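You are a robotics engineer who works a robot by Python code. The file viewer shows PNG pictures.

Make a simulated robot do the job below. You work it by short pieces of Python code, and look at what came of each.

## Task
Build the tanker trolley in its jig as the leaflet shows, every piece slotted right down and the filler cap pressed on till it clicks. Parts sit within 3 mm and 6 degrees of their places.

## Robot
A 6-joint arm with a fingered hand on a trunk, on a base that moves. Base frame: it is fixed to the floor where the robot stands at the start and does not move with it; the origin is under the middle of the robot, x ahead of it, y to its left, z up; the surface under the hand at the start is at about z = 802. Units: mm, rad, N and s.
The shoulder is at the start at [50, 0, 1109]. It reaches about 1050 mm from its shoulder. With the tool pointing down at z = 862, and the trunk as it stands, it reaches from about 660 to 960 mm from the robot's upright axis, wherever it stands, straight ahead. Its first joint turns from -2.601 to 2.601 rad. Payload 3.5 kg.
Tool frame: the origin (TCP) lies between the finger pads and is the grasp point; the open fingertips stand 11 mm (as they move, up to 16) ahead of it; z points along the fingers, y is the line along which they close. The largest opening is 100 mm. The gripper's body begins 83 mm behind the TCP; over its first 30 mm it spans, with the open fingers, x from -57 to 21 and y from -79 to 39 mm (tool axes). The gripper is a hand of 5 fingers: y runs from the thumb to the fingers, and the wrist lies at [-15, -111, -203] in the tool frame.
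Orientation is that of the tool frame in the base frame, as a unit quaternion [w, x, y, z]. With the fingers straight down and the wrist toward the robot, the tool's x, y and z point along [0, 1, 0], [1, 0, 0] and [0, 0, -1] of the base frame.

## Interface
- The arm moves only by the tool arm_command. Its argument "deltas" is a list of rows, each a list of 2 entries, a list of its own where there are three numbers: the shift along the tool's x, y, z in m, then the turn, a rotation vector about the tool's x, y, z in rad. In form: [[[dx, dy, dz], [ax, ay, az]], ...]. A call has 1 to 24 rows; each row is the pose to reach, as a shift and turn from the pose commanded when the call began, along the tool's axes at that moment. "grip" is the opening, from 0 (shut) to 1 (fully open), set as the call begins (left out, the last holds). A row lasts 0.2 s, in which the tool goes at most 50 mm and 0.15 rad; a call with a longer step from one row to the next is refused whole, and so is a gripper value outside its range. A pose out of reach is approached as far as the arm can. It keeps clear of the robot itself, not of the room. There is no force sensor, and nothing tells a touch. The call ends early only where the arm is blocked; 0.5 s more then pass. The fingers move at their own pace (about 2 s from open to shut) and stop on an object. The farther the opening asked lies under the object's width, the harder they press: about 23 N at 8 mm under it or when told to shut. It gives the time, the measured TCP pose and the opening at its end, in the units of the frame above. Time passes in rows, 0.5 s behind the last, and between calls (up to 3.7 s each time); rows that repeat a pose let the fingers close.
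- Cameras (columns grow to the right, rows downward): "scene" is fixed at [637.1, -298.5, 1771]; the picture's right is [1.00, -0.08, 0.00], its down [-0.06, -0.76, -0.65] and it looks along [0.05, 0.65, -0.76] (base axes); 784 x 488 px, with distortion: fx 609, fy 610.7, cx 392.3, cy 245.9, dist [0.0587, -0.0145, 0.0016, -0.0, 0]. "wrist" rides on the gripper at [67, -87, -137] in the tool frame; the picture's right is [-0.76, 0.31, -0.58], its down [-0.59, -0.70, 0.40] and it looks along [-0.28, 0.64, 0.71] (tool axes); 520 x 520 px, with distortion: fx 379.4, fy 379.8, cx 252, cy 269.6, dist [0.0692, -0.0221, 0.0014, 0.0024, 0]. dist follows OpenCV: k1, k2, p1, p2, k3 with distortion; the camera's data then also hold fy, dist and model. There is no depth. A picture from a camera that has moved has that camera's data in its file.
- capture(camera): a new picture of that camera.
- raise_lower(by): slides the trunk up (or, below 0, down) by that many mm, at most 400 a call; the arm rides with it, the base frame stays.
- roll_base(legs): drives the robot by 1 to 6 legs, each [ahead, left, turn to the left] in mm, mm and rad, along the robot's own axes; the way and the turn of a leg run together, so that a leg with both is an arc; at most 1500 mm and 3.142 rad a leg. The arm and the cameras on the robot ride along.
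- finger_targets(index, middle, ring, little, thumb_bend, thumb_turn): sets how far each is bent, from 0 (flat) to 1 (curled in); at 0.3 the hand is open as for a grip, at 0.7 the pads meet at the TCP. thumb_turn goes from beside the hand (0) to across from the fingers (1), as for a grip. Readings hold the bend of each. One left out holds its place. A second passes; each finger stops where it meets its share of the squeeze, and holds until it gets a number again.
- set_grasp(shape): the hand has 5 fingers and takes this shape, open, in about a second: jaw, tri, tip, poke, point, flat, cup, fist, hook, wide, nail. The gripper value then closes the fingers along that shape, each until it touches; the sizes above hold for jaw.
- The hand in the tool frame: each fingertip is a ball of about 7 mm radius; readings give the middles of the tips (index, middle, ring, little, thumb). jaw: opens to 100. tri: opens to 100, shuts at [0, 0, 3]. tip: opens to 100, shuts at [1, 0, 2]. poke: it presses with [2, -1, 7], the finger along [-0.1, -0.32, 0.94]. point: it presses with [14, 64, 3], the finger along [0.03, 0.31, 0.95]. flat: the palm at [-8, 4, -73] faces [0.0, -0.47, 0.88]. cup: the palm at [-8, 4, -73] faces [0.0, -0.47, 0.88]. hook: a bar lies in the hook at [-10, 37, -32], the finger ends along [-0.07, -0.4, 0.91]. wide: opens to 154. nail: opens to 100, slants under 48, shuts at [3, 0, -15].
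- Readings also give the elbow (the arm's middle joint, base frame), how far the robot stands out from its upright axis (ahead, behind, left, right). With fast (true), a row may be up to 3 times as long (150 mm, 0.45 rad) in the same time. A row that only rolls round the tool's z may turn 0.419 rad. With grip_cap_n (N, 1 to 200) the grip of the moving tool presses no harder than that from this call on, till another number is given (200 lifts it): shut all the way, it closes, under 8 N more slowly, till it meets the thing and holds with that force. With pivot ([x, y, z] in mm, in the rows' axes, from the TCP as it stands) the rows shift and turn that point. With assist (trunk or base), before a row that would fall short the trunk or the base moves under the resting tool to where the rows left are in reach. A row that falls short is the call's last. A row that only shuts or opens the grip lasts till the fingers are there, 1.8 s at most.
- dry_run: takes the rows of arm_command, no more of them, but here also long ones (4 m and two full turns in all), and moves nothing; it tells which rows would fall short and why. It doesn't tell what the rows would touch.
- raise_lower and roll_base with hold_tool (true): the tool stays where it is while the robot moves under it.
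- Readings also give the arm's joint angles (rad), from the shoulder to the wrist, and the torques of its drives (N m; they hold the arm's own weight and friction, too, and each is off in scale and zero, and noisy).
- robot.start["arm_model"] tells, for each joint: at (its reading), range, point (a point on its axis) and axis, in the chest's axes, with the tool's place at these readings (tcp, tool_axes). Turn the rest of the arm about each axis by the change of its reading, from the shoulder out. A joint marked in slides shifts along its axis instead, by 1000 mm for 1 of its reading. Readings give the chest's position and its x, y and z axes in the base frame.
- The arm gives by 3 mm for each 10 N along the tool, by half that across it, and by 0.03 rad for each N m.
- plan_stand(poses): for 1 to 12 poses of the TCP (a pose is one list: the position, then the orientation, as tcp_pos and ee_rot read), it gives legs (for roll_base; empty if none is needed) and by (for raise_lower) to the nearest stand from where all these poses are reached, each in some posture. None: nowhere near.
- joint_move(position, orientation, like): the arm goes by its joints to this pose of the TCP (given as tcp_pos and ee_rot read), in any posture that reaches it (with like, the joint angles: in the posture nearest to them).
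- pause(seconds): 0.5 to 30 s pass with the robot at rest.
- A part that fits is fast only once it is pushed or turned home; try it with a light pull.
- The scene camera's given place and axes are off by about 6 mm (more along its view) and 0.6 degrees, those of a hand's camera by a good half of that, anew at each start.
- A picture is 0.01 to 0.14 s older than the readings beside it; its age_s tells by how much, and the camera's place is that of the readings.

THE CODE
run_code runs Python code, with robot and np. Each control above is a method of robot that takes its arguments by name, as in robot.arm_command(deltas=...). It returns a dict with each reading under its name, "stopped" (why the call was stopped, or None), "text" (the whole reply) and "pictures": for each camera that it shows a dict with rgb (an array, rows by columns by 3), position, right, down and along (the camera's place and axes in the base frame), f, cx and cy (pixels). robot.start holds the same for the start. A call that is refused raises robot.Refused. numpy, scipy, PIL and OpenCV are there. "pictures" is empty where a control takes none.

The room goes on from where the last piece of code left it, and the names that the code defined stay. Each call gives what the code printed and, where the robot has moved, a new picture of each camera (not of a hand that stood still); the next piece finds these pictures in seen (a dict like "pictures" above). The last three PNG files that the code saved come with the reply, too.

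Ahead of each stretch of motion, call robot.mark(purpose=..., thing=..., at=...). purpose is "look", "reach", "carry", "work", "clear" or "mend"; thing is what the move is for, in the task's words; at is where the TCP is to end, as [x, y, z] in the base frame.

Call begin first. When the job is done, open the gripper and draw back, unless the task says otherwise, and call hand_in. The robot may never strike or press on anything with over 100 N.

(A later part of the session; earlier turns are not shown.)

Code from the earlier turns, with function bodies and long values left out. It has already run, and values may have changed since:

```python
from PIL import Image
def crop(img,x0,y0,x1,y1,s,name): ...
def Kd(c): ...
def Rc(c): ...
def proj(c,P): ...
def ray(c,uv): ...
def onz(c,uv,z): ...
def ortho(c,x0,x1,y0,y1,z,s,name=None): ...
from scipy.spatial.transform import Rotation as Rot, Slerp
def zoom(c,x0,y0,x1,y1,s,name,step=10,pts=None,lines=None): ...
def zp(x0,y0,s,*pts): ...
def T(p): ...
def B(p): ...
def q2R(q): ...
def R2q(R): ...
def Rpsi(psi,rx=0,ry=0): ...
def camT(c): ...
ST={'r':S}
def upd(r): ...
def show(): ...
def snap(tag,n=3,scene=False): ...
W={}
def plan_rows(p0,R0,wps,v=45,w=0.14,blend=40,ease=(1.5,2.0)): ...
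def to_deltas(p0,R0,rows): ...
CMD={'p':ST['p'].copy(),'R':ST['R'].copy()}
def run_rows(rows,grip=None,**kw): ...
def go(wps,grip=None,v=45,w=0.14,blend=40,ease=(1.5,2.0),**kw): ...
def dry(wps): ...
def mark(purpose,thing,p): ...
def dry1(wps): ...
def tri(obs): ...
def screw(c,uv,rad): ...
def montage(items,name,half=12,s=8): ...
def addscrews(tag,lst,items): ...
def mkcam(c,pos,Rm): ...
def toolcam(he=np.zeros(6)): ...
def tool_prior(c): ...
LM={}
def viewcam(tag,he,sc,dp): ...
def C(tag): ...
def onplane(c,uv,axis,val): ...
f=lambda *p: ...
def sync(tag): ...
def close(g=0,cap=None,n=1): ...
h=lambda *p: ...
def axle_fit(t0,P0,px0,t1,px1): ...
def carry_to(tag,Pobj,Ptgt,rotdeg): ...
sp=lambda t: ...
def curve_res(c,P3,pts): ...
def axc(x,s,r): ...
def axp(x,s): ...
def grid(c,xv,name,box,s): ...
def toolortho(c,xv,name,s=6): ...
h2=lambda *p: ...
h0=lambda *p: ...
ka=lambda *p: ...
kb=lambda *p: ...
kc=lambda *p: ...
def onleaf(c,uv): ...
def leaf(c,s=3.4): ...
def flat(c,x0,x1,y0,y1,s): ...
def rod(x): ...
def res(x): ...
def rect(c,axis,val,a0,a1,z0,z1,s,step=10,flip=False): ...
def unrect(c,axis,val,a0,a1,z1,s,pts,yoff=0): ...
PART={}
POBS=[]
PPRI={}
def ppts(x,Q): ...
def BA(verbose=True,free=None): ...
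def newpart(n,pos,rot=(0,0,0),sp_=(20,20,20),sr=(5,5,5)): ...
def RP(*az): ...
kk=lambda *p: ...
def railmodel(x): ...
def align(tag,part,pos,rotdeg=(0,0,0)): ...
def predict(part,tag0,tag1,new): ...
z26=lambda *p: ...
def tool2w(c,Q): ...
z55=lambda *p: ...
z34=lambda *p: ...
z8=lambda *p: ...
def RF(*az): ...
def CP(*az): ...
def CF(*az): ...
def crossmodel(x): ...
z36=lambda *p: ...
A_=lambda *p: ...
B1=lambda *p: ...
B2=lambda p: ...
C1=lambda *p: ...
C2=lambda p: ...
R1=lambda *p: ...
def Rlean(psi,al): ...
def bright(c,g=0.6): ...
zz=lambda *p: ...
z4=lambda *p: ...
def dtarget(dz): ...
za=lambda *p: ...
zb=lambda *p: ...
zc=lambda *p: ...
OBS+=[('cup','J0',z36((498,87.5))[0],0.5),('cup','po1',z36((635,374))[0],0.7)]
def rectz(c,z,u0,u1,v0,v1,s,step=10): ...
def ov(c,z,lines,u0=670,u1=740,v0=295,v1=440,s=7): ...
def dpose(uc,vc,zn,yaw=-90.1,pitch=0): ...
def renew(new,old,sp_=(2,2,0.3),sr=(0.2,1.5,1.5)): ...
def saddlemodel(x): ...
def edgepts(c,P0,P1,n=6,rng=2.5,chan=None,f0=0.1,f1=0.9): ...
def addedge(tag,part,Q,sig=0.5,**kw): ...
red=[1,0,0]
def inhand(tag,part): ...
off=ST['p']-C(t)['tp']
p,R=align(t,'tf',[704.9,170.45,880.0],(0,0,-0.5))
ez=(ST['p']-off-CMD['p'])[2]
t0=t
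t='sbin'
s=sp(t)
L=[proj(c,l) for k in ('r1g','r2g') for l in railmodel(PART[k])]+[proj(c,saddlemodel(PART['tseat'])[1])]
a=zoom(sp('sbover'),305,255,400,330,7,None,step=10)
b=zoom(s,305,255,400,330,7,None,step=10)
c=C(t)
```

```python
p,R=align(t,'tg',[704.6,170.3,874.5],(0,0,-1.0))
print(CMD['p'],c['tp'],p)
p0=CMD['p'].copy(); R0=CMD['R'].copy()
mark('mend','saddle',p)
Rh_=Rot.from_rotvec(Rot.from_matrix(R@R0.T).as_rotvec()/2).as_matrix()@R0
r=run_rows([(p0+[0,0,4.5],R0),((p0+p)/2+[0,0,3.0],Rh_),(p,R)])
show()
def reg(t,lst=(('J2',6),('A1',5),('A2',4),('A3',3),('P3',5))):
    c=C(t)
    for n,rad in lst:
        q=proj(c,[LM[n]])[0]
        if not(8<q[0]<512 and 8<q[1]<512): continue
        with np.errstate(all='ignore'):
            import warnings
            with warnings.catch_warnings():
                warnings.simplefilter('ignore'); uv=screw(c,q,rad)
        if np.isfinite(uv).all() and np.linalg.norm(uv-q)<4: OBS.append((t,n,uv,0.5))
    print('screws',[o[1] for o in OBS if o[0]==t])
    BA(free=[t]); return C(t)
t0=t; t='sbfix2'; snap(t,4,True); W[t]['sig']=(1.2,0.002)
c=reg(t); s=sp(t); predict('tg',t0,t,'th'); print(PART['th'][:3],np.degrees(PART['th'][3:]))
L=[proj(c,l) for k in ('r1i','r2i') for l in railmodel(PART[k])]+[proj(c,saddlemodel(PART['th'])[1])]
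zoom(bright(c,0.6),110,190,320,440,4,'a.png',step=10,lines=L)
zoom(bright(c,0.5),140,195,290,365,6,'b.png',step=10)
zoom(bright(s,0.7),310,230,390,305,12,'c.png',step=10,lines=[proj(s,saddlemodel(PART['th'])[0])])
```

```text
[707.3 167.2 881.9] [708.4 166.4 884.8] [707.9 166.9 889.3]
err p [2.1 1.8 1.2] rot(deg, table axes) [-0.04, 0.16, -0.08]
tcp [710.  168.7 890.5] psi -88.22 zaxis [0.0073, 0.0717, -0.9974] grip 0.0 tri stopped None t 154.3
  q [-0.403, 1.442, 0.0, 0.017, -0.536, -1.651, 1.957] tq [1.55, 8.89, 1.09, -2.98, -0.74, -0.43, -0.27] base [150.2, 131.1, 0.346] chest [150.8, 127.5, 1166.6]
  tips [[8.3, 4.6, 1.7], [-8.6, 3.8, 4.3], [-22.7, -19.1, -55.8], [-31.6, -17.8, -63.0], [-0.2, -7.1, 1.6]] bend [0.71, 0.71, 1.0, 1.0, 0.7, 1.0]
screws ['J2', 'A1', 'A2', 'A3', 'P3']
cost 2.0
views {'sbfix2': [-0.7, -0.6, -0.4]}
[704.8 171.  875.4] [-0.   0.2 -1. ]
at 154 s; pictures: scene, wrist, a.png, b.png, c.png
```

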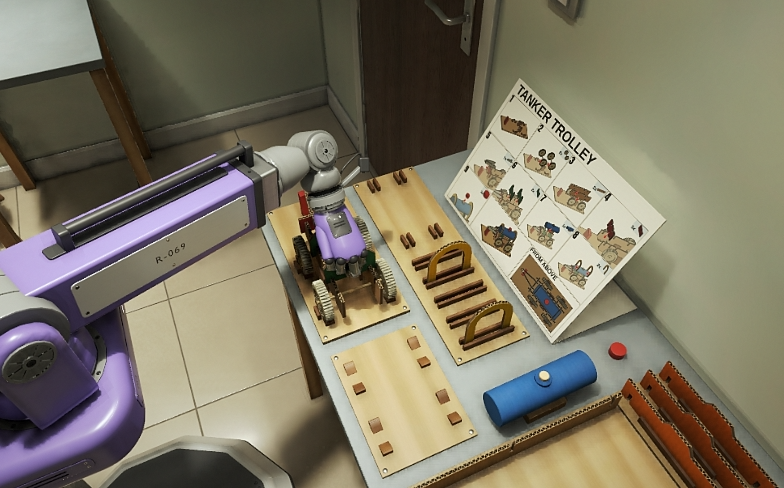

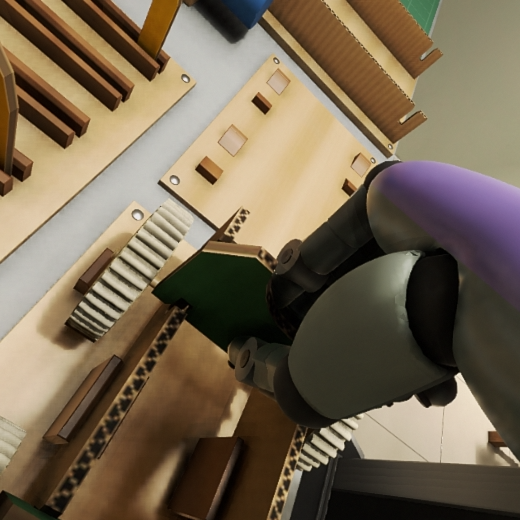

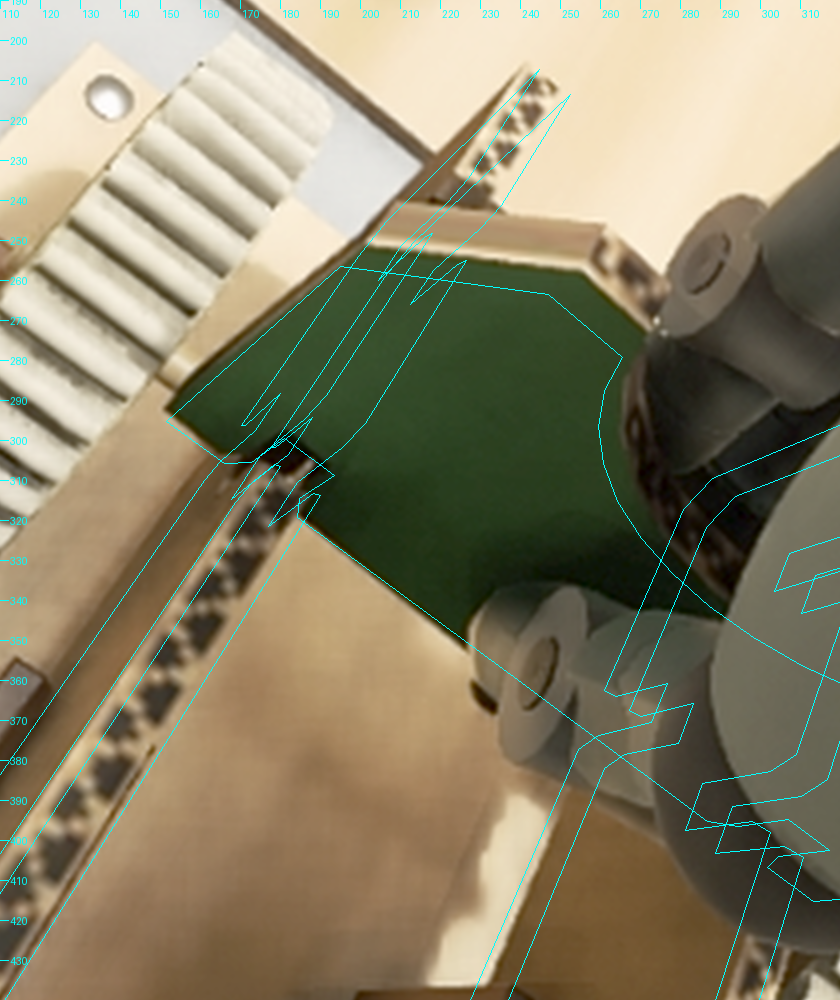

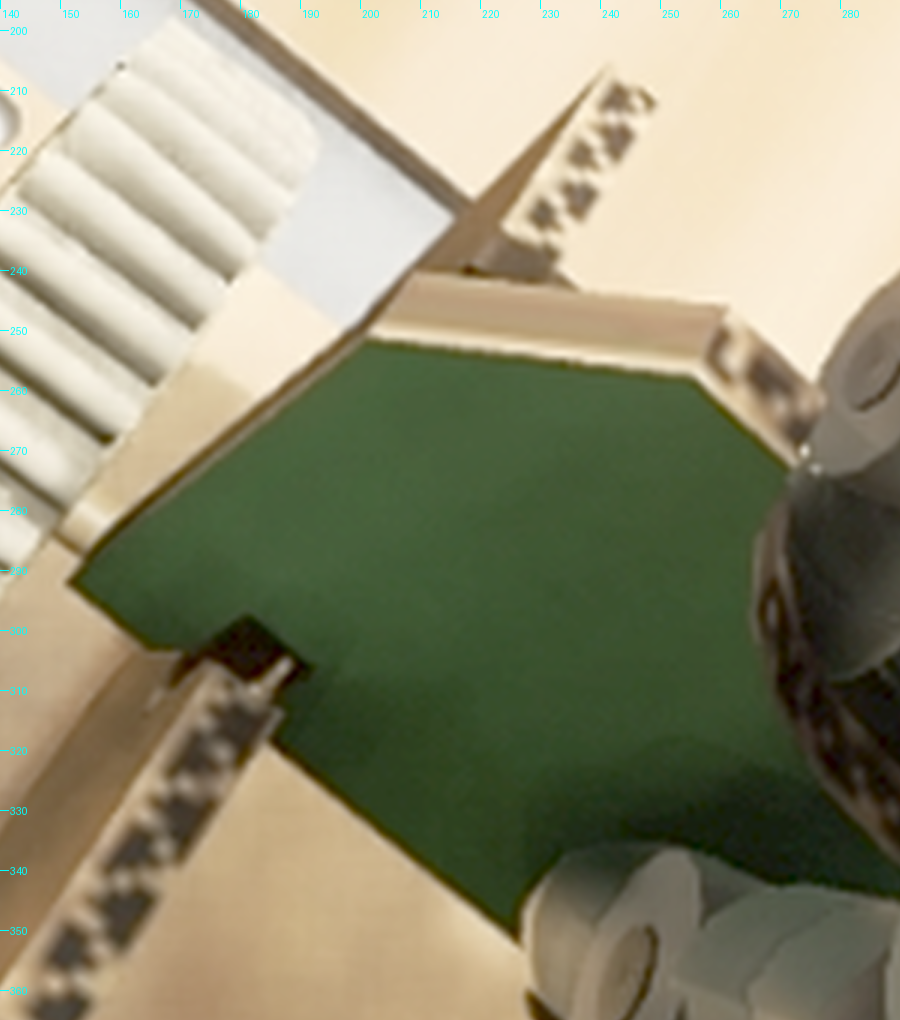

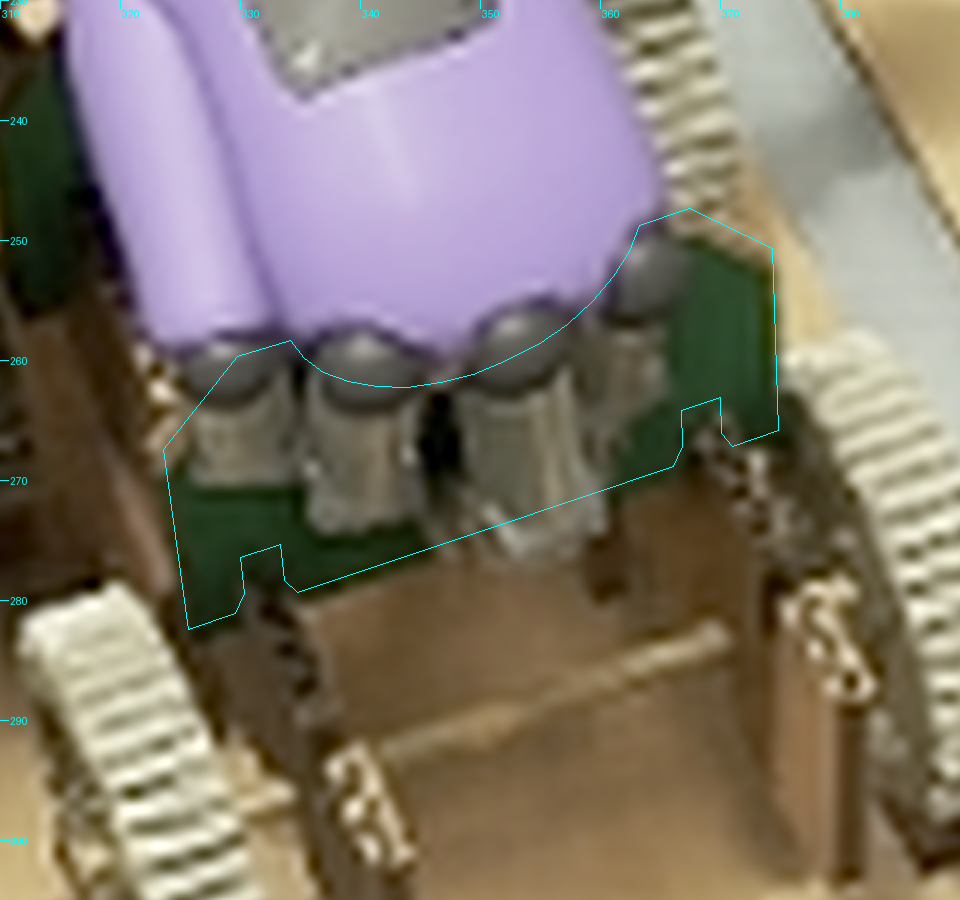

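```python
PPRI['th']=(PART['th'].copy(),np.r_[3,3,3,np.radians([6,4,4])])
POBS.append((t,'th',np.vstack([CF((48.7,0),(48.7,43.9),(35.8,59.2),(27.6,59.2),(41,0),(39.25,13),(32.75,13)),CP((48.7,43.9),(35.8,59.2))]),
  np.array([(150.7,292),(201.3,251.2),(255.3,257.5),(273,273.5),(164.7,303.3),(181.3,297.3),(192.7,306.3),(209,240),(262,246)]),0.7))
POBS.append((t,'th',CF((-30,0),(30,0)),np.array([(190,322.7),(210,338.8),(226,351.8)]),0.5,'line'))
BA(free=['th'],verbose=False)
addedge('S:'+t,'th',CP((-29,0),(-8,0)),chan=red,sig=0.4,n=3,rng=1.5)
addedge('S:'+t,'th',CP((-48,0),(-41,0)),chan=[-1,1,0],sig=0.6,n=1,rng=1.5,f0=0.3,f1=0.7)
addedge('S:'+t,'th',CP((35.8,59.2),(48.7,43.9)),chan=red,sig=0.6,n=2,rng=1.5)
renew('r1j_','r1i'); renew('r2j_','r2i')
POBS.append((t,'r1j_',np.vstack([RF((-105,52),(-83,52),(-37,52)),RP((-105,52),(-83,52),(-37,52))]),np.array([(241.7,205.5),(223.7,233),(174.7,304.8),(249.7,211.7),(232,238.5),(187,313.3)]),0.8))
addedge(t,'r2j_',RF((-22,52),(5,52)),sig=0.7,n=4,rng=4)
BA(free=[t,'th','r1j_','r2j_']); c=C(t)
for k in ('r2j_','r1j_'): print(k,ppts(PART[k],[[0,-42,52],[0,-42,35],[0,42,35]]))
print(ppts(PART['th'],[[-36,0,0],[36,0,0],[-36,0,13],[36,0,13]]),c['tp'],inhand(t,'th'))
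zoom(bright(c,0.6),150,370,330,520,5.5,'a.png',step=10,lines=[proj(c,l) for l in railmodel(PART['r2j_'])])
```

```text
S:sbfix2 [[-29.0, -3.0, 0.0], [-8.0, -3.0, 0.0]] [1.4 1.4 1.2]
S:sbfix2 [[-48.0, -3.0, 0.0], [-41.0, -3.0, 0.0]] [1.4]
S:sbfix2 [[36.0, -3.0, 59.0], [49.0, -3.0, 44.0]] [1.4 1.3]
sbfix2 [[3.0, -22.0, 52.0], [3.0, 5.0, 52.0]] [-2.4 -2.4 -2.5 -2.8]
S:sbfix2 th [0.1, 0.1, -0.1]
S:sbfix2 th [0.0]
S:sbfix2 th [0.2, 0.2]
sbfix2 th [-0.3, 0.2, 0.7, -0.7, 0.2, -0.2, 0.3, -0.3, -0.1, -0.0, 0.4, -1.2, 1.1, -0.5, -0.6, 1.0, -1.1, 1.0]
sbfix2 th [0.4, 0.1, -0.2]
sbfix2 r1j_ [0.0, -0.2, -0.1, -0.2, 1.1, 0.5, -0.2, -0.1, 0.1, 0.9, -0.9, -0.8]
sbfix2 r2j_ [-0.0, 0.1, 0.1, -0.1]
cost 13.9
views {'sbfix2': [-0.7, -1.0, -0.9]}
th [706.1 170.9 873.9] [3.61, -2.29, -1.48] sd [0.4 0.3 0.5] [0.34, 0.27, 0.4]
r1j_ [739.8 212.2 833.8] [0.26, 2.75, -0.89] sd [1.2 0.5 0.3] [0.18, 1.29, 0.33]
r2j_ [670.5 212.5 834.1] [-0.36, -0.83, -0.99] sd [1.2 2.  0.3] [0.2, 1.26, 0.94]
r2j_ [[669.  170.8 886.4]
 [669.2 170.7 869.4]
 [670.7 254.7 868.9]]
r1j_ [[741.7 170.  885.6]
 [740.8 170.  868.6]
 [742.2 254.  869. ]]
[[670.2 171.8 872.5]
 [742.1 169.9 875.3]
 [669.6 171.  885.4]
 [741.6 169.1 888.2]] [708.1 167.2 889.5] (array([-2. , -2.6, 15.9]), array([-0.5, -2. , -3.2]))
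at 154 s; pictures: a.png
```

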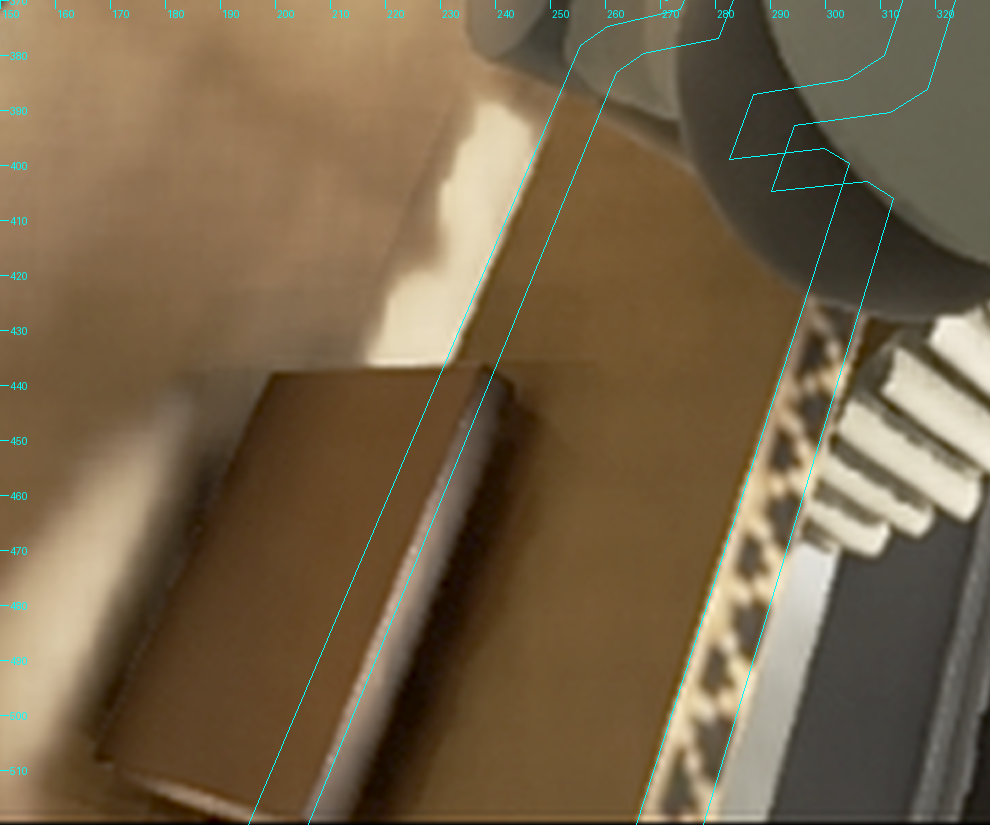

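```python
off=ST['p']-C(t)['tp']
sync(t)
p,R=align(t,'th',[705.1,170.4,873.0],(0.3,-0.3,-0.7))
d=dry1([(p,R),(p-[0,0,18],R)]); print(d); assert 'every' in d
mark('carry','saddle',p-[0,0,17])
r=run_rows([(p,R),(p-[0,0,2.5],R),(p-[0,0,5.5],R),(p-[0,0,8.5],R),(p-[0,0,11.5],R),(p-[0,0,14.5],R),(p-[0,0,17.5],R)])
ez=(ST['p']-off-CMD['p'])[2]; print('z lag',ez)
show()
t0=t; t='sbin2'; snap(t,4,True); W[t]['sig']=(1.2,0.002)
c=reg(t); s=sp(t); predict('th',t0,t,'ti'); print(PART['ti'][:3],np.degrees(PART['ti'][3:]))
newpart('tseat',[705.1,170.4,856.0],(0,0,-0.7))
L=[proj(c,l) for k in ('r1j_',) for l in railmodel(PART[k])]+[proj(c,saddlemodel(PART['tseat'])[1])]
zoom(bright(c,0.6),130,180,320,400,4.5,'a.png',step=10,lines=L)
zoom(bright(s,0.7),310,230,390,305,12,'c.png',step=10,lines=[proj(s,saddlemodel(PART['tseat'])[0])])
```

```text
every row is in reach
err p [-0.4  1.   4.9] rot(deg, table axes) [-0.26, -0.5, 0.04]
z lag 3.9480961836889037
tcp [707.2 168.6 876.2] psi -87.43 zaxis [-0.0209, 0.0092, -0.9997] grip 0.0 tri stopped None t 156.0
  q [-0.422, 1.403, 0.0, 0.03, -0.578, -1.667, 1.962] tq [1.4, 6.05, 1.21, -2.83, 0.11, -0.19, -0.29] base [150.3, 131.1, 0.346] chest [150.3, 127.2, 1166.7]
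  tips [[7.3, 4.4, 1.8], [-9.0, 3.3, 3.0], [-22.7, -19.1, -55.8], [-31.6, -17.8, -63.0], [1.4, -6.9, 1.0]] bend [0.71, 0.72, 1.0, 1.0, 0.71, 1.0]
screws ['J2', 'A1', 'A2', 'A3', 'P3']
sbin2 {'A3': [-0.2, 1.0]}
cost 8.7
views {'sbin2': [-0.4, -1.0, -0.7]}
[704.5 170.4 859.9] [ 0.3 -0.8 -0.8]
at 156 s; pictures: scene, wrist, a.png, c.png
```

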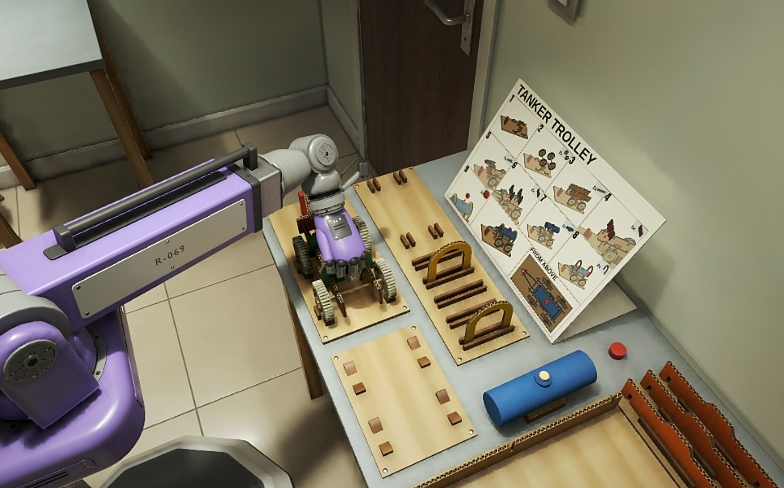

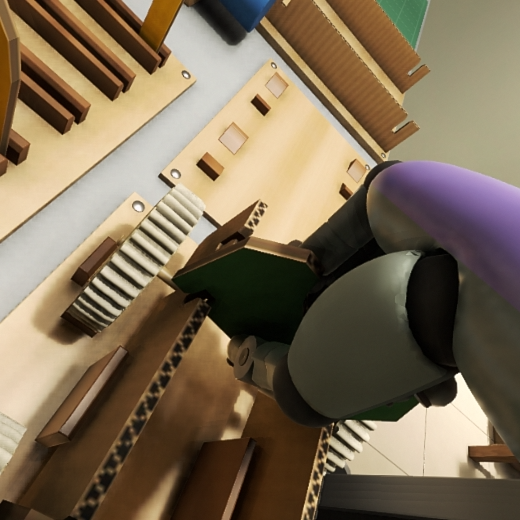

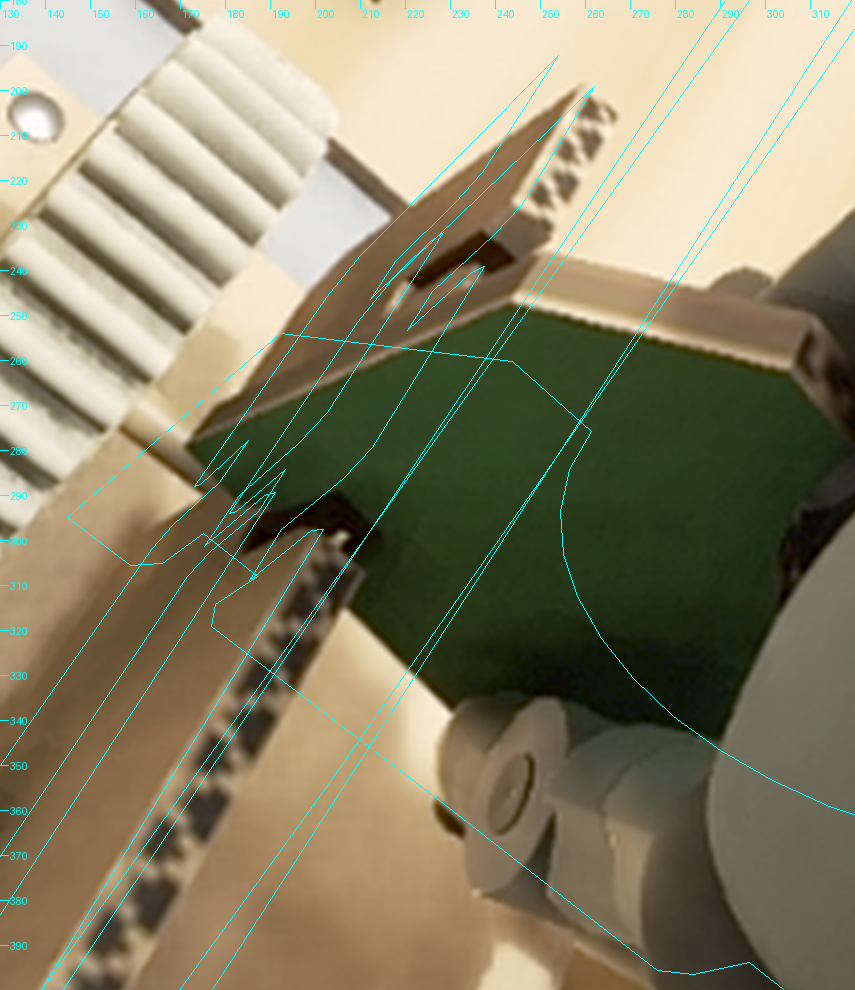

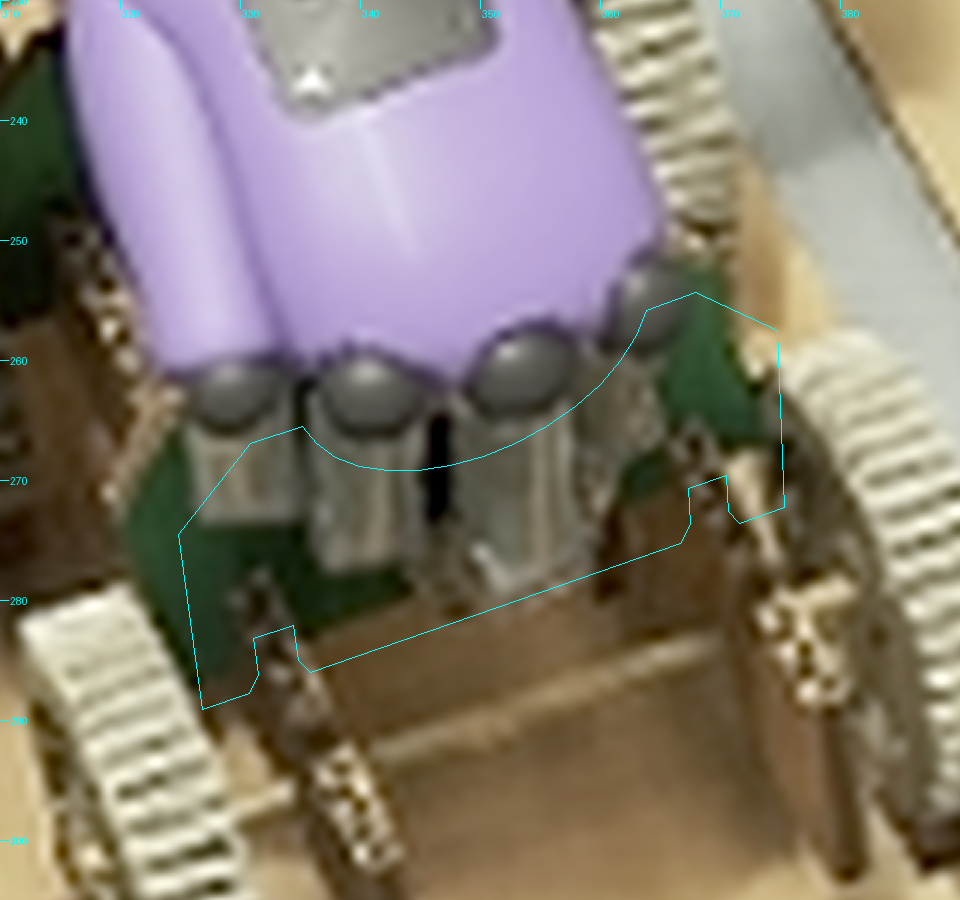

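```python
zoom(bright(c,0.5),160,190,330,350,6,'b.png',step=10)
zoom(bright(c,0.6),200,360,440,520,4.3,'a.png',step=10)
zoom(s,280,190,420,340,6,'c.png',step=10)
```

```text
at 156 s; pictures: b.png, a.png, c.png
```

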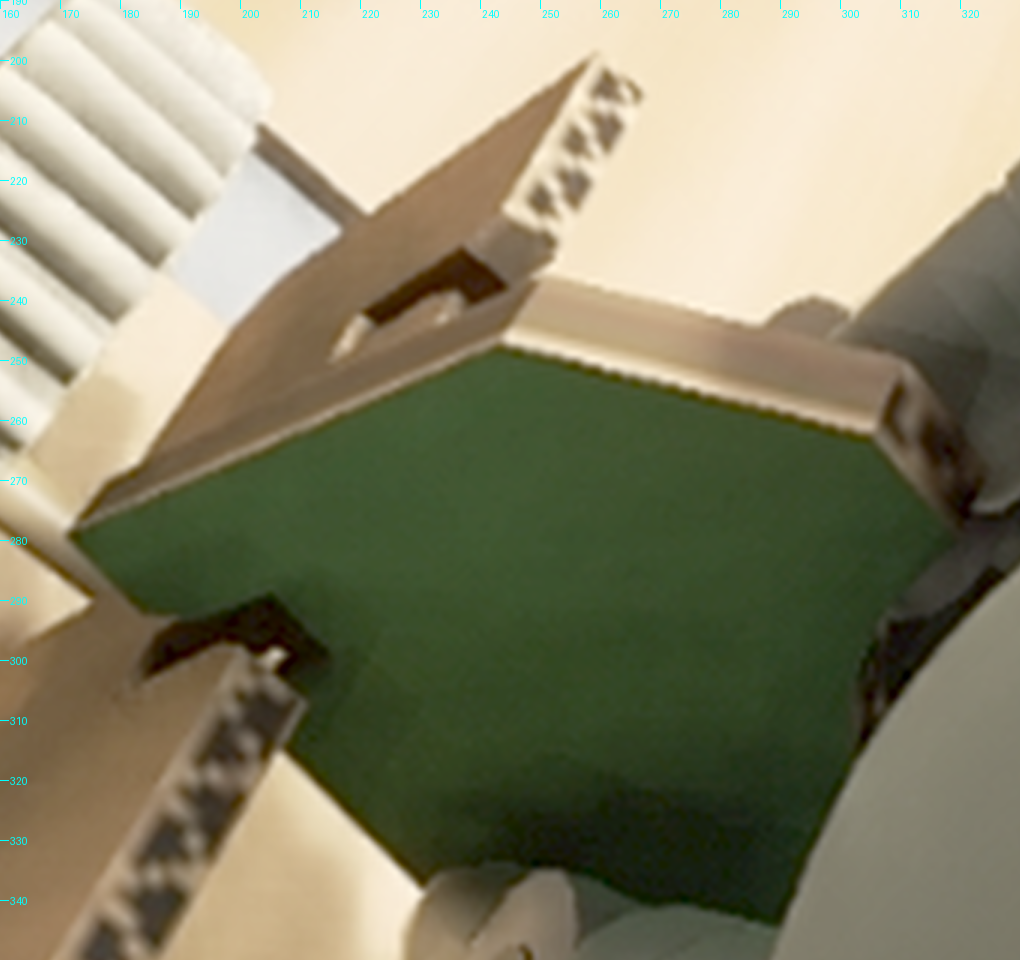

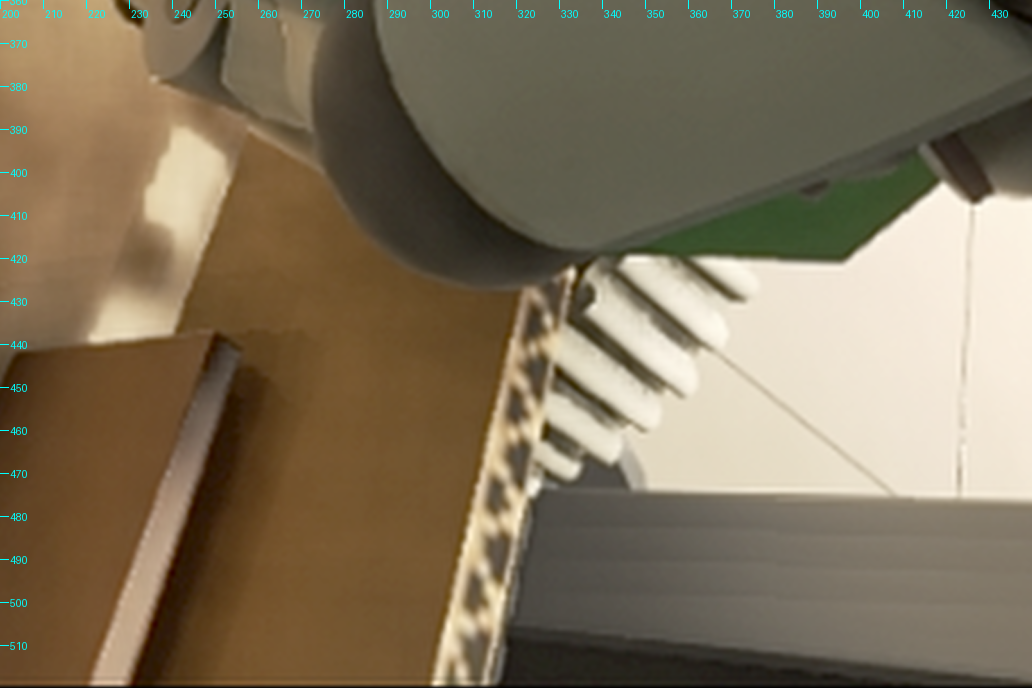

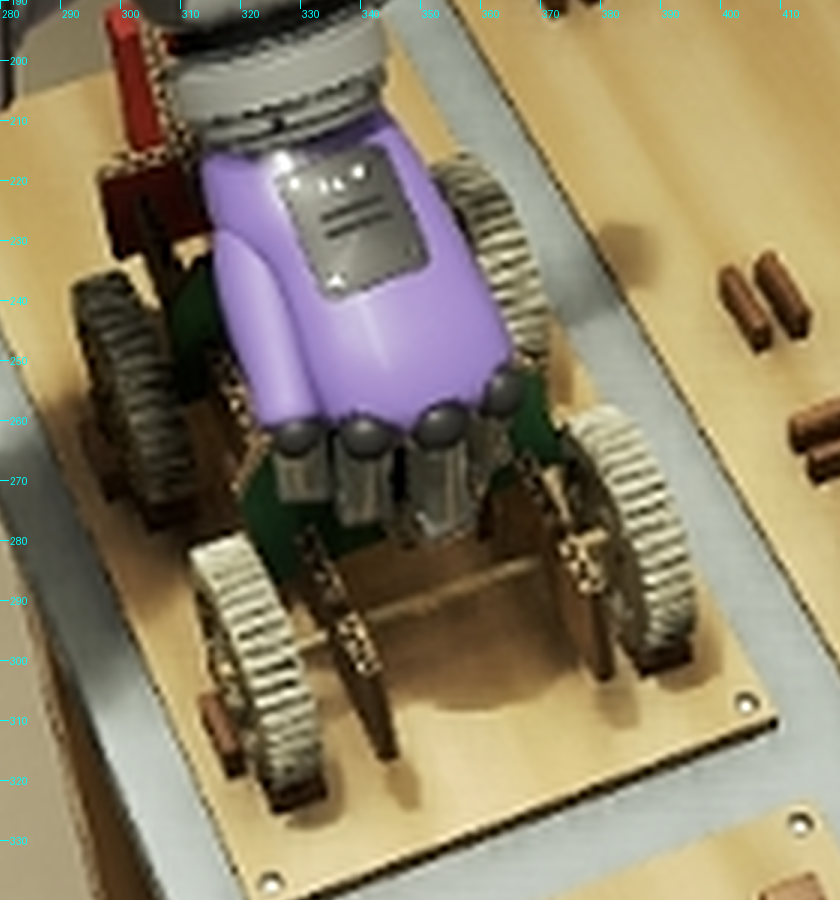

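```python
newpart('ti',[702,170,871],(0,-10,-0.5),sp_=(4,3,4),sr=(6,6,4))
POBS.append((t,'ti',np.vstack([CF((48.7,0),(48.7,43.9),(35.8,59.2),(27.6,59.2),(41,0),(39.25,13),(32.75,13),(-48.7,43.9)),CP((48.7,43.9),(35.8,59.2))]),
  np.array([(171,279),(243,247.3),(305.5,262.5),(319.5,279),(184,292.5),(205,288.7),(215.3,299),(396.3,420.8),(250,236),(310.5,249.7)]),0.7))
POBS.append((t,'ti',CF((-30,0),(30,0)),np.array([(210,316.7),(220,327.3),(230,338)]),0.5,'line'))
BA(free=['ti'],verbose=False)
addedge('S:'+t,'ti',CP((-29,0),(-12,0)),chan=red,sig=0.4,n=3,rng=1.5)
renew('r1k','r1j_',sr=(0.2,4,1.5)); renew('r2k','r2j_',sr=(0.2,4,0.7))
POBS.append((t,'r1k',np.vstack([RF((-105,52),(-83,52),(-37,52),(-74.75,35),(-38.75,35)),RP((-105,52),(-83,52),(-37,52))]),np.array([(259.7,198.3),(243.5,224.5),(199.5,298),(215,250.5),(180.5,305.5),(267.7,205),(252.7,231),(211.3,307)]),0.8))
POBS.append((t,'r2k',RF((-50,52),(50,52)),np.array([(321,428),(312,467),(300.7,518)]),0.8,'line'))
POBS.append((t,'r2k',RF((-50,0),(50,0)),np.array([(256.5,391),(241,436)]),0.8,'line'))
BA(free=[t,'ti','r1k','r2k']); c=C(t)
for k in ('r2k','r1k'): print(k,ppts(PART[k],[[0,-42,52],[0,-42,35],[0,42,35]]))
print(ppts(PART['ti'],[[-36,0,0],[36,0,0],[-36,0,13],[36,0,13]]),c['tp'],inhand(t,'ti'))
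x=PART['ti']; Rr=Rot.from_rotvec(x[3:]).as_matrix()
tips=np.array(ST['r']['fingertips']); print('tips in saddle frame',np.round((c['tp']+tips@c['tR'].T-x[:3])@Rr,1))
zoom(bright(s,0.7),310,230,390,305,12,'c.png',step=10,lines=[proj(s,saddlemodel(PART['ti'])[0])]+[proj(s,railmodel(PART[k])[0]) for k in ('r1k','r2k')])
```

```text
S:sbin2 [[-29.0, -3.0, 0.0], [-12.0, -3.0, 0.0]] [0.8 0.8 0.9]
S:sbin2 ti [0.1, 0.1, 0.2]
sbin2 {'A3': [0.0, 1.1], 'P3': [0.2, -1.0]}
sbin2 ti [-0.5, -0.1, 0.9, -1.1, -1.1, -0.7, 0.2, 1.5, -0.2, -0.5, 0.9, -0.9, 1.7, 0.2, 0.4, -0.6, 0.3, 0.1, -1.0, 1.1]
sbin2 ti [0.8, 0.3, -0.2]
sbin2 r1k [0.3, -0.8, 0.5, 0.0, 0.8, -0.2, 0.9, -0.3, -0.2, 1.2, -0.5, -0.1, -0.8, 1.2, -1.0, -0.8]
sbin2 r2k [0.3, 0.2, -0.5]
sbin2 r2k [0.7, -0.5]
cost 32.3
views {'sbin2': [-0.3, -1.7, -1.7]}
ti [703.8 170.  868.7] [-1.49, -9.01, -2.09] sd [0.4 0.3 0.5] [0.31, 0.21, 0.28]
r1k [740.6 212.7 833.8] [0.27, -3.36, -0.27] sd [0.9 0.5 0.3] [0.17, 1.07, 0.31]
r2k [670.8 212.5 834.1] [-0.31, -3.92, -0.14] sd [0.7 2.  0.3] [0.2, 0.61, 0.62]
r2k [[667.1 170.8 886.3]
 [668.3 170.7 869.3]
 [668.5 254.7 868.8]]
r1k [[737.3 170.5 885.5]
 [738.3 170.6 868.6]
 [738.7 254.6 869. ]]
[[668.2 171.2 863.1]
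 [739.3 168.8 874.4]
 [666.2 171.6 875.9]
 [737.3 169.2 887.2]] [706.9 167.  874.7] (array([-2.9, -3.1,  6.1]), array([ -2.4, -10.1,  -4.5]))
tips in saddle frame [[ 11.3  -6.8   2. ]
 [ -5.   -7.    3.8]
 [ -9.6  12.2  65.1]
 [-17.    9.9  73.6]
 [  4.9   3.9   4.4]]
at 156 s; pictures: c.png
```

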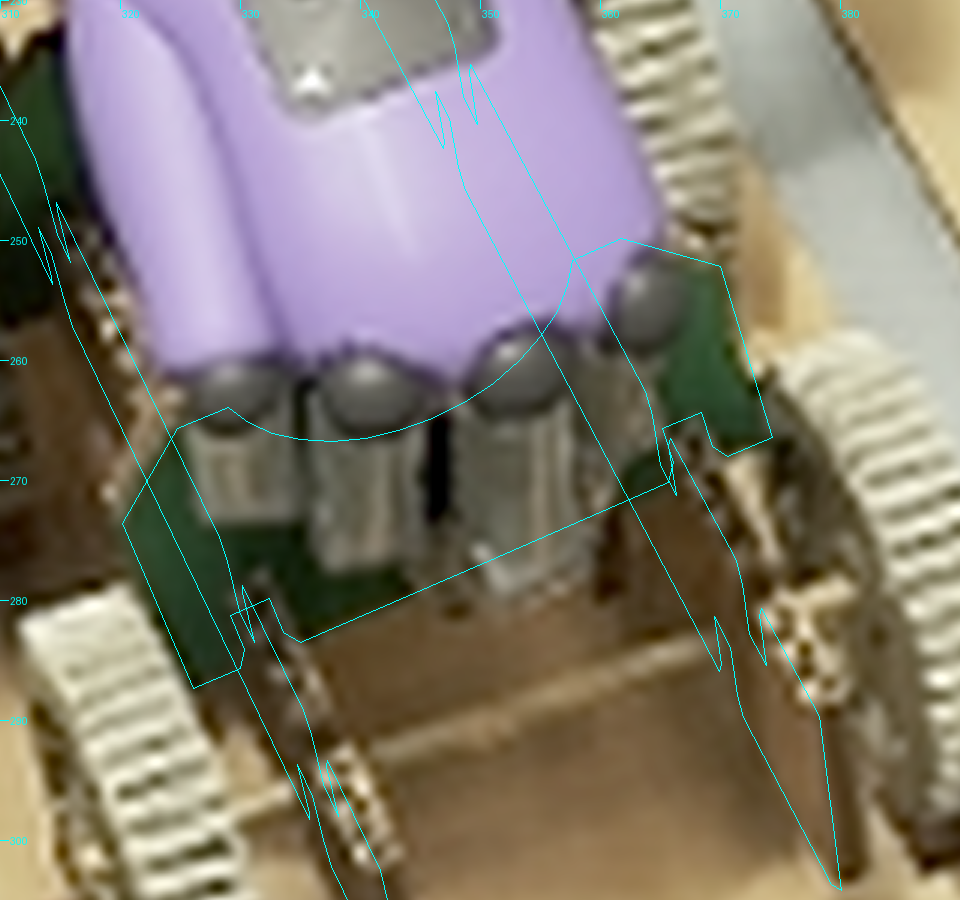

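```python
p0=CMD['p'].copy(); R0=CMD['R'].copy()
mark('mend','saddle',p0+[0,0,9])
r=run_rows([(p0+[0,0,4],R0),(p0+[0,0,7],R0),(p0+[0,0,9],R0)],grip=0.12)
show()
t0=t; t='sbrel'; snap(t,4,True); W[t]['sig']=(1.2,0.002)
c=reg(t); s=sp(t)
zoom(bright(c,0.5),140,190,330,370,5.4,'b.png',step=10)
zoom(bright(c,0.6),200,360,440,520,4.3,'a.png',step=10)
zoom(bright(s,0.7),310,230,390,305,12,'c.png',step=10,lines=[proj(s,saddlemodel(PART['tseat'])[0])])
```

```text
err p [1.7 0.6 1. ] rot(deg, table axes) [0.0, -0.31, 0.15]
tcp [709.3 168.3 881.3] psi -87.32 zaxis [-0.0242, 0.0138, -0.9996] grip 10.0 tri stopped None t 157.1
  q [-0.422, 1.415, 0.0, 0.028, -0.576, -1.677, 1.957] tq [1.22, 8.47, 1.14, -3.44, -0.77, -0.41, -0.21] base [150.3, 131.1, 0.346] chest [150.8, 127.5, 1166.6]
  tips [[8.6, 10.8, 2.3], [-8.7, 12.2, 4.0], [-23.0, -18.7, -50.5], [-33.1, -17.3, -59.3], [0.5, -14.7, 2.8]] bend [0.67, 0.67, 1.0, 1.0, 0.65, 1.0]
screws ['J2', 'A1', 'A2', 'A3', 'P3']
sbrel {'P3': [0.6, -0.9]}
cost 8.6
views {'sbrel': [-0.9, -1.4, -0.7]}
at 157 s; pictures: scene, wrist, b.png, a.png, c.png
```

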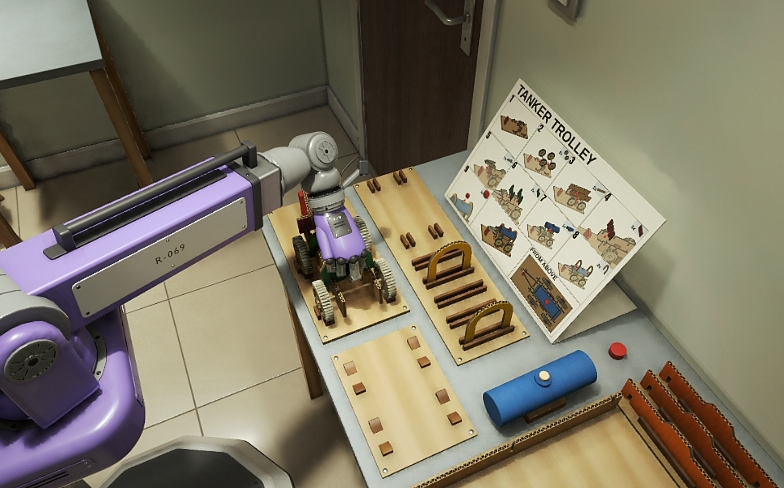

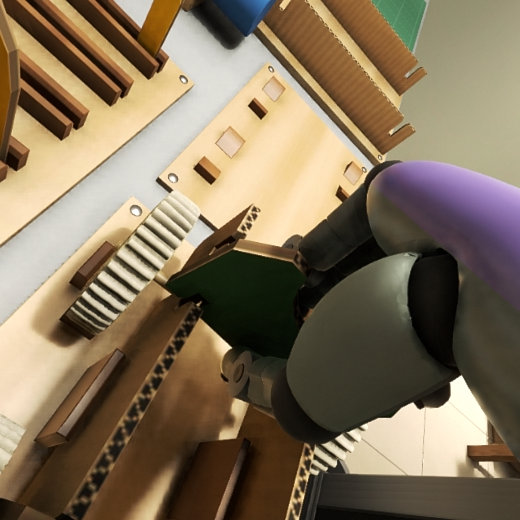

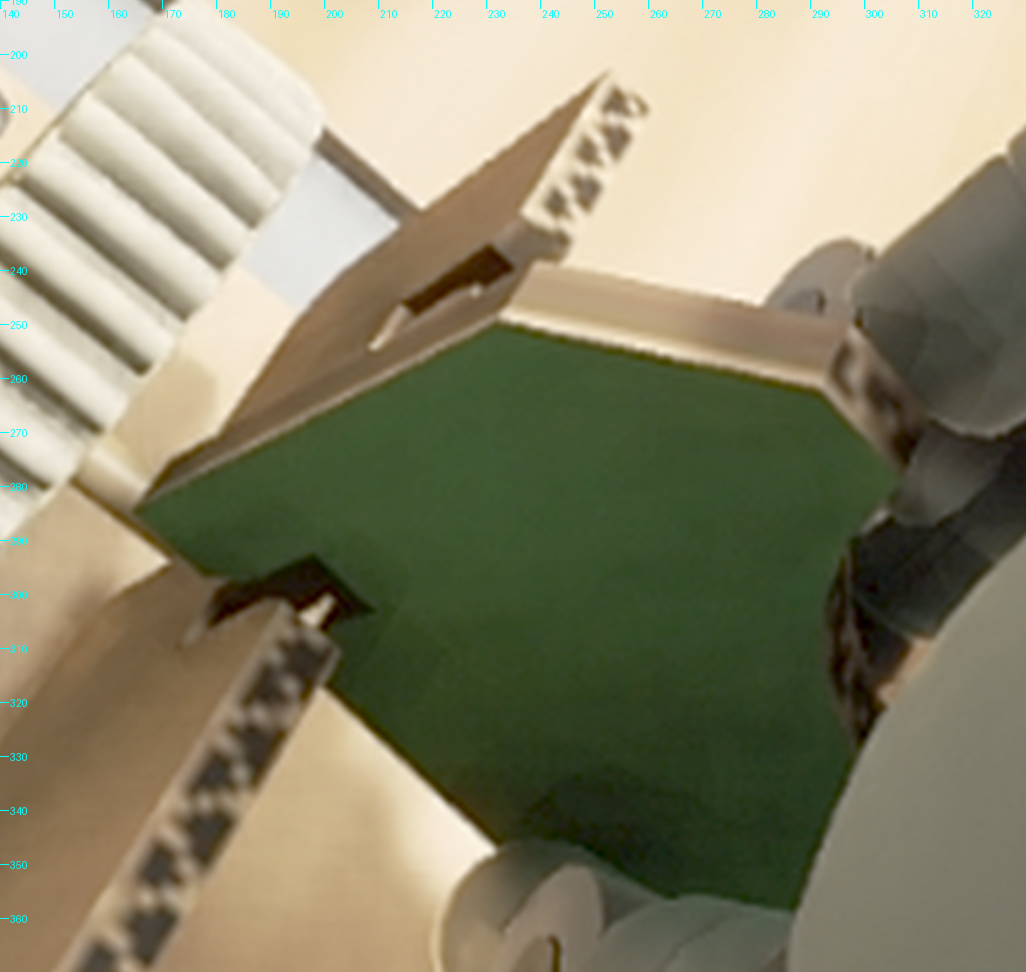

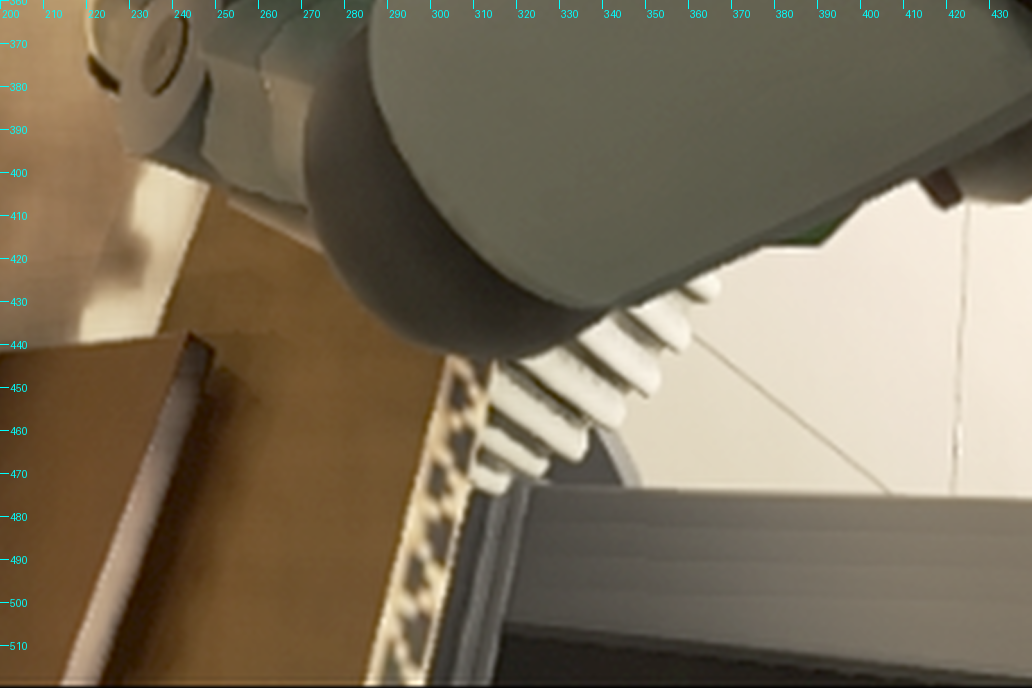

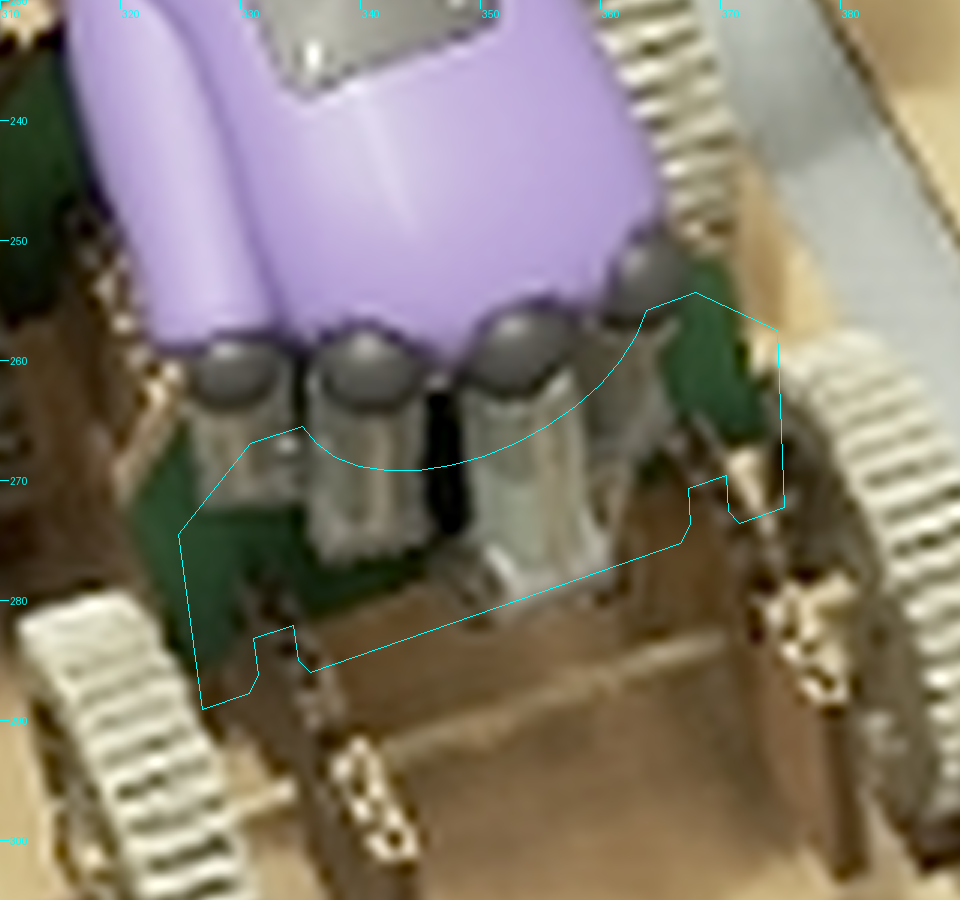

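```python
newpart('tj',PART['ti'][:3],np.degrees(PART['ti'][3:]),sp_=(3,3,3),sr=(5,5,4))
POBS.append((t,'tj',np.vstack([CF((48.7,0),(48.7,43.9),(35.8,59.2),(27.6,59.2),(41,0),(39.25,13),(32.75,13),(-48.7,43.9)),CP((48.7,43.9),(35.8,59.2))]),
  np.array([(164.3,284.5),(231.7,249.2),(291.5,262),(306.7,278.5),(178,296.8),(197.8,292.4),(209.3,302.8),(390.3,417),(239,238),(297,249.5)]),0.7))
POBS.append((t,'tj',CF((-30,0),(30,0)),np.array([(202,319),(216,332),(231,345.8)]),0.5,'line'))
BA(free=['tj'],verbose=False)
addedge('S:'+t,'tj',CP((-29,0),(-5,0)),chan=red,sig=0.4,n=3,rng=1.5)
renew('r1l','r1k',sr=(0.2,4,1.5)); renew('r2l','r2k',sr=(0.2,4,0.7))
POBS.append((t,'r1l',np.vstack([RF((-105,52),(-83,52),(-37,52),(-74.75,35),(-38.75,35)),RP((-105,52),(-83,52),(-37,52))]),np.array([(252.8,202.7),(236.3,229),(192,301.5),(207.7,255),(173,310.3),(260.7,209.3),(245.7,235.3),(203,310.5)]),0.8))
POBS.append((t,'r2l',RF((-50,52),(50,52)),np.array([(304,443),(293.5,482),(284.3,518)]),0.8,'line'))
POBS.append((t,'r2l',RF((-50,0),(50,0)),np.array([(249,404),(236.7,436)]),0.8,'line'))
BA(free=[t,'tj','r1l','r2l']); c=C(t)
for k in ('r2l','r1l'): print(k,ppts(PART[k],[[0,-42,52],[0,-42,35],[0,42,35]]))
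print(ppts(PART['tj'],[[-36,0,0],[36,0,0],[-36,0,13],[36,0,13]]),c['tp'])
def inframe(part,P): x=PART[part]; return np.round((P-x[:3])@Rot.from_rotvec(x[3:]).as_matrix(),1)
N=[(41,0),(39.25,4),(39.25,13),(32.75,13),(32.75,4),(31,0)]
print('far notch rear face in rail frame\n',inframe('r1l',ppts(PART['tj'],CP(*N))))
print('near notch rear face in rail frame\n',inframe('r2l',ppts(PART['tj'],CP(*[(-a,z) for a,z in N]))))
zoom(bright(c,0.4),165,280,220,330,18,'b.png',step=10,lines=[proj(c,l) for l in railmodel(PART['r1l'])])
zoom(bright(c,0.4),165,280,220,330,18,'a.png',step=10,lines=[proj(c,l) for l in saddlemodel(PART['tj'])])
```

```text
S:sbrel [[-29.0, -3.0, 0.0], [-5.0, -3.0, 0.0]] [0.2 0.3 0.4]
S:sbrel tj [-0.1, -0.0, 0.1]
sbrel {'P3': [0.5, -1.0]}
sbrel tj [-0.2, -0.4, 0.9, -0.7, -0.4, -0.7, 0.2, 0.6, -0.4, -0.2, 0.8, -0.9, 0.7, -0.5, 0.8, -0.4, -0.2, 0.7, -0.9, 1.2]
sbrel tj [0.2, 0.3, 0.4]
sbrel r1l [0.2, -0.5, 0.3, 0.1, 0.3, 0.4, 1.7, -0.8, 0.5, -0.0, -0.6, 0.1, -1.3, 1.3, -0.9, -0.4]
sbrel r2l [-0.1, 0.2, -0.1]
sbrel r2l [-0.1, -0.1]
cost 24.5
views {'sbrel': [-0.9, -1.7, -1.3]}
tj [704.2 170.1 870.2] [0.08, -7.12, -1.66] sd [0.4 0.3 0.5] [0.29, 0.22, 0.27]
r1l [741.5 213.  833.9] [0.27, -3.14, -0.18] sd [0.9 0.5 0.3] [0.17, 1.07, 0.31]
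r2l [670.2 212.5 834.1] [-0.32, -0.29, -0.24] sd [0.6 2.  0.3] [0.2, 0.56, 0.57]
r2l [[669.7 170.8 886.4]
 [669.8 170.7 869.4]
 [670.2 254.7 868.9]]
r1l [[738.5 170.7 885.6]
 [739.4 170.8 868.6]
 [739.7 254.8 869. ]]
[[668.5 171.1 865.7]
 [739.9 169.  874.6]
 [666.9 171.1 878.6]
 [738.3 169.  887.5]] [707.5 166.8 879.9]
far notch rear face in rail frame
 [[  5.8 -46.5  41.3]
 [  3.7 -46.4  45.2]
 [  3.1 -46.4  54.2]
 [ -3.4 -46.2  53.7]
 [ -2.7 -46.3  44.7]
 [ -4.2 -46.2  40.6]]
near notch rear face in rail frame
 [[ -6.3 -44.1  30.7]
 [ -5.1 -44.1  34.9]
 [ -6.1 -44.2  43.8]
 [  0.3 -44.3  44.6]
 [  1.4 -44.3  35.7]
 [  3.6 -44.3  31.9]]
at 157 s; pictures: b.png, a.png
```

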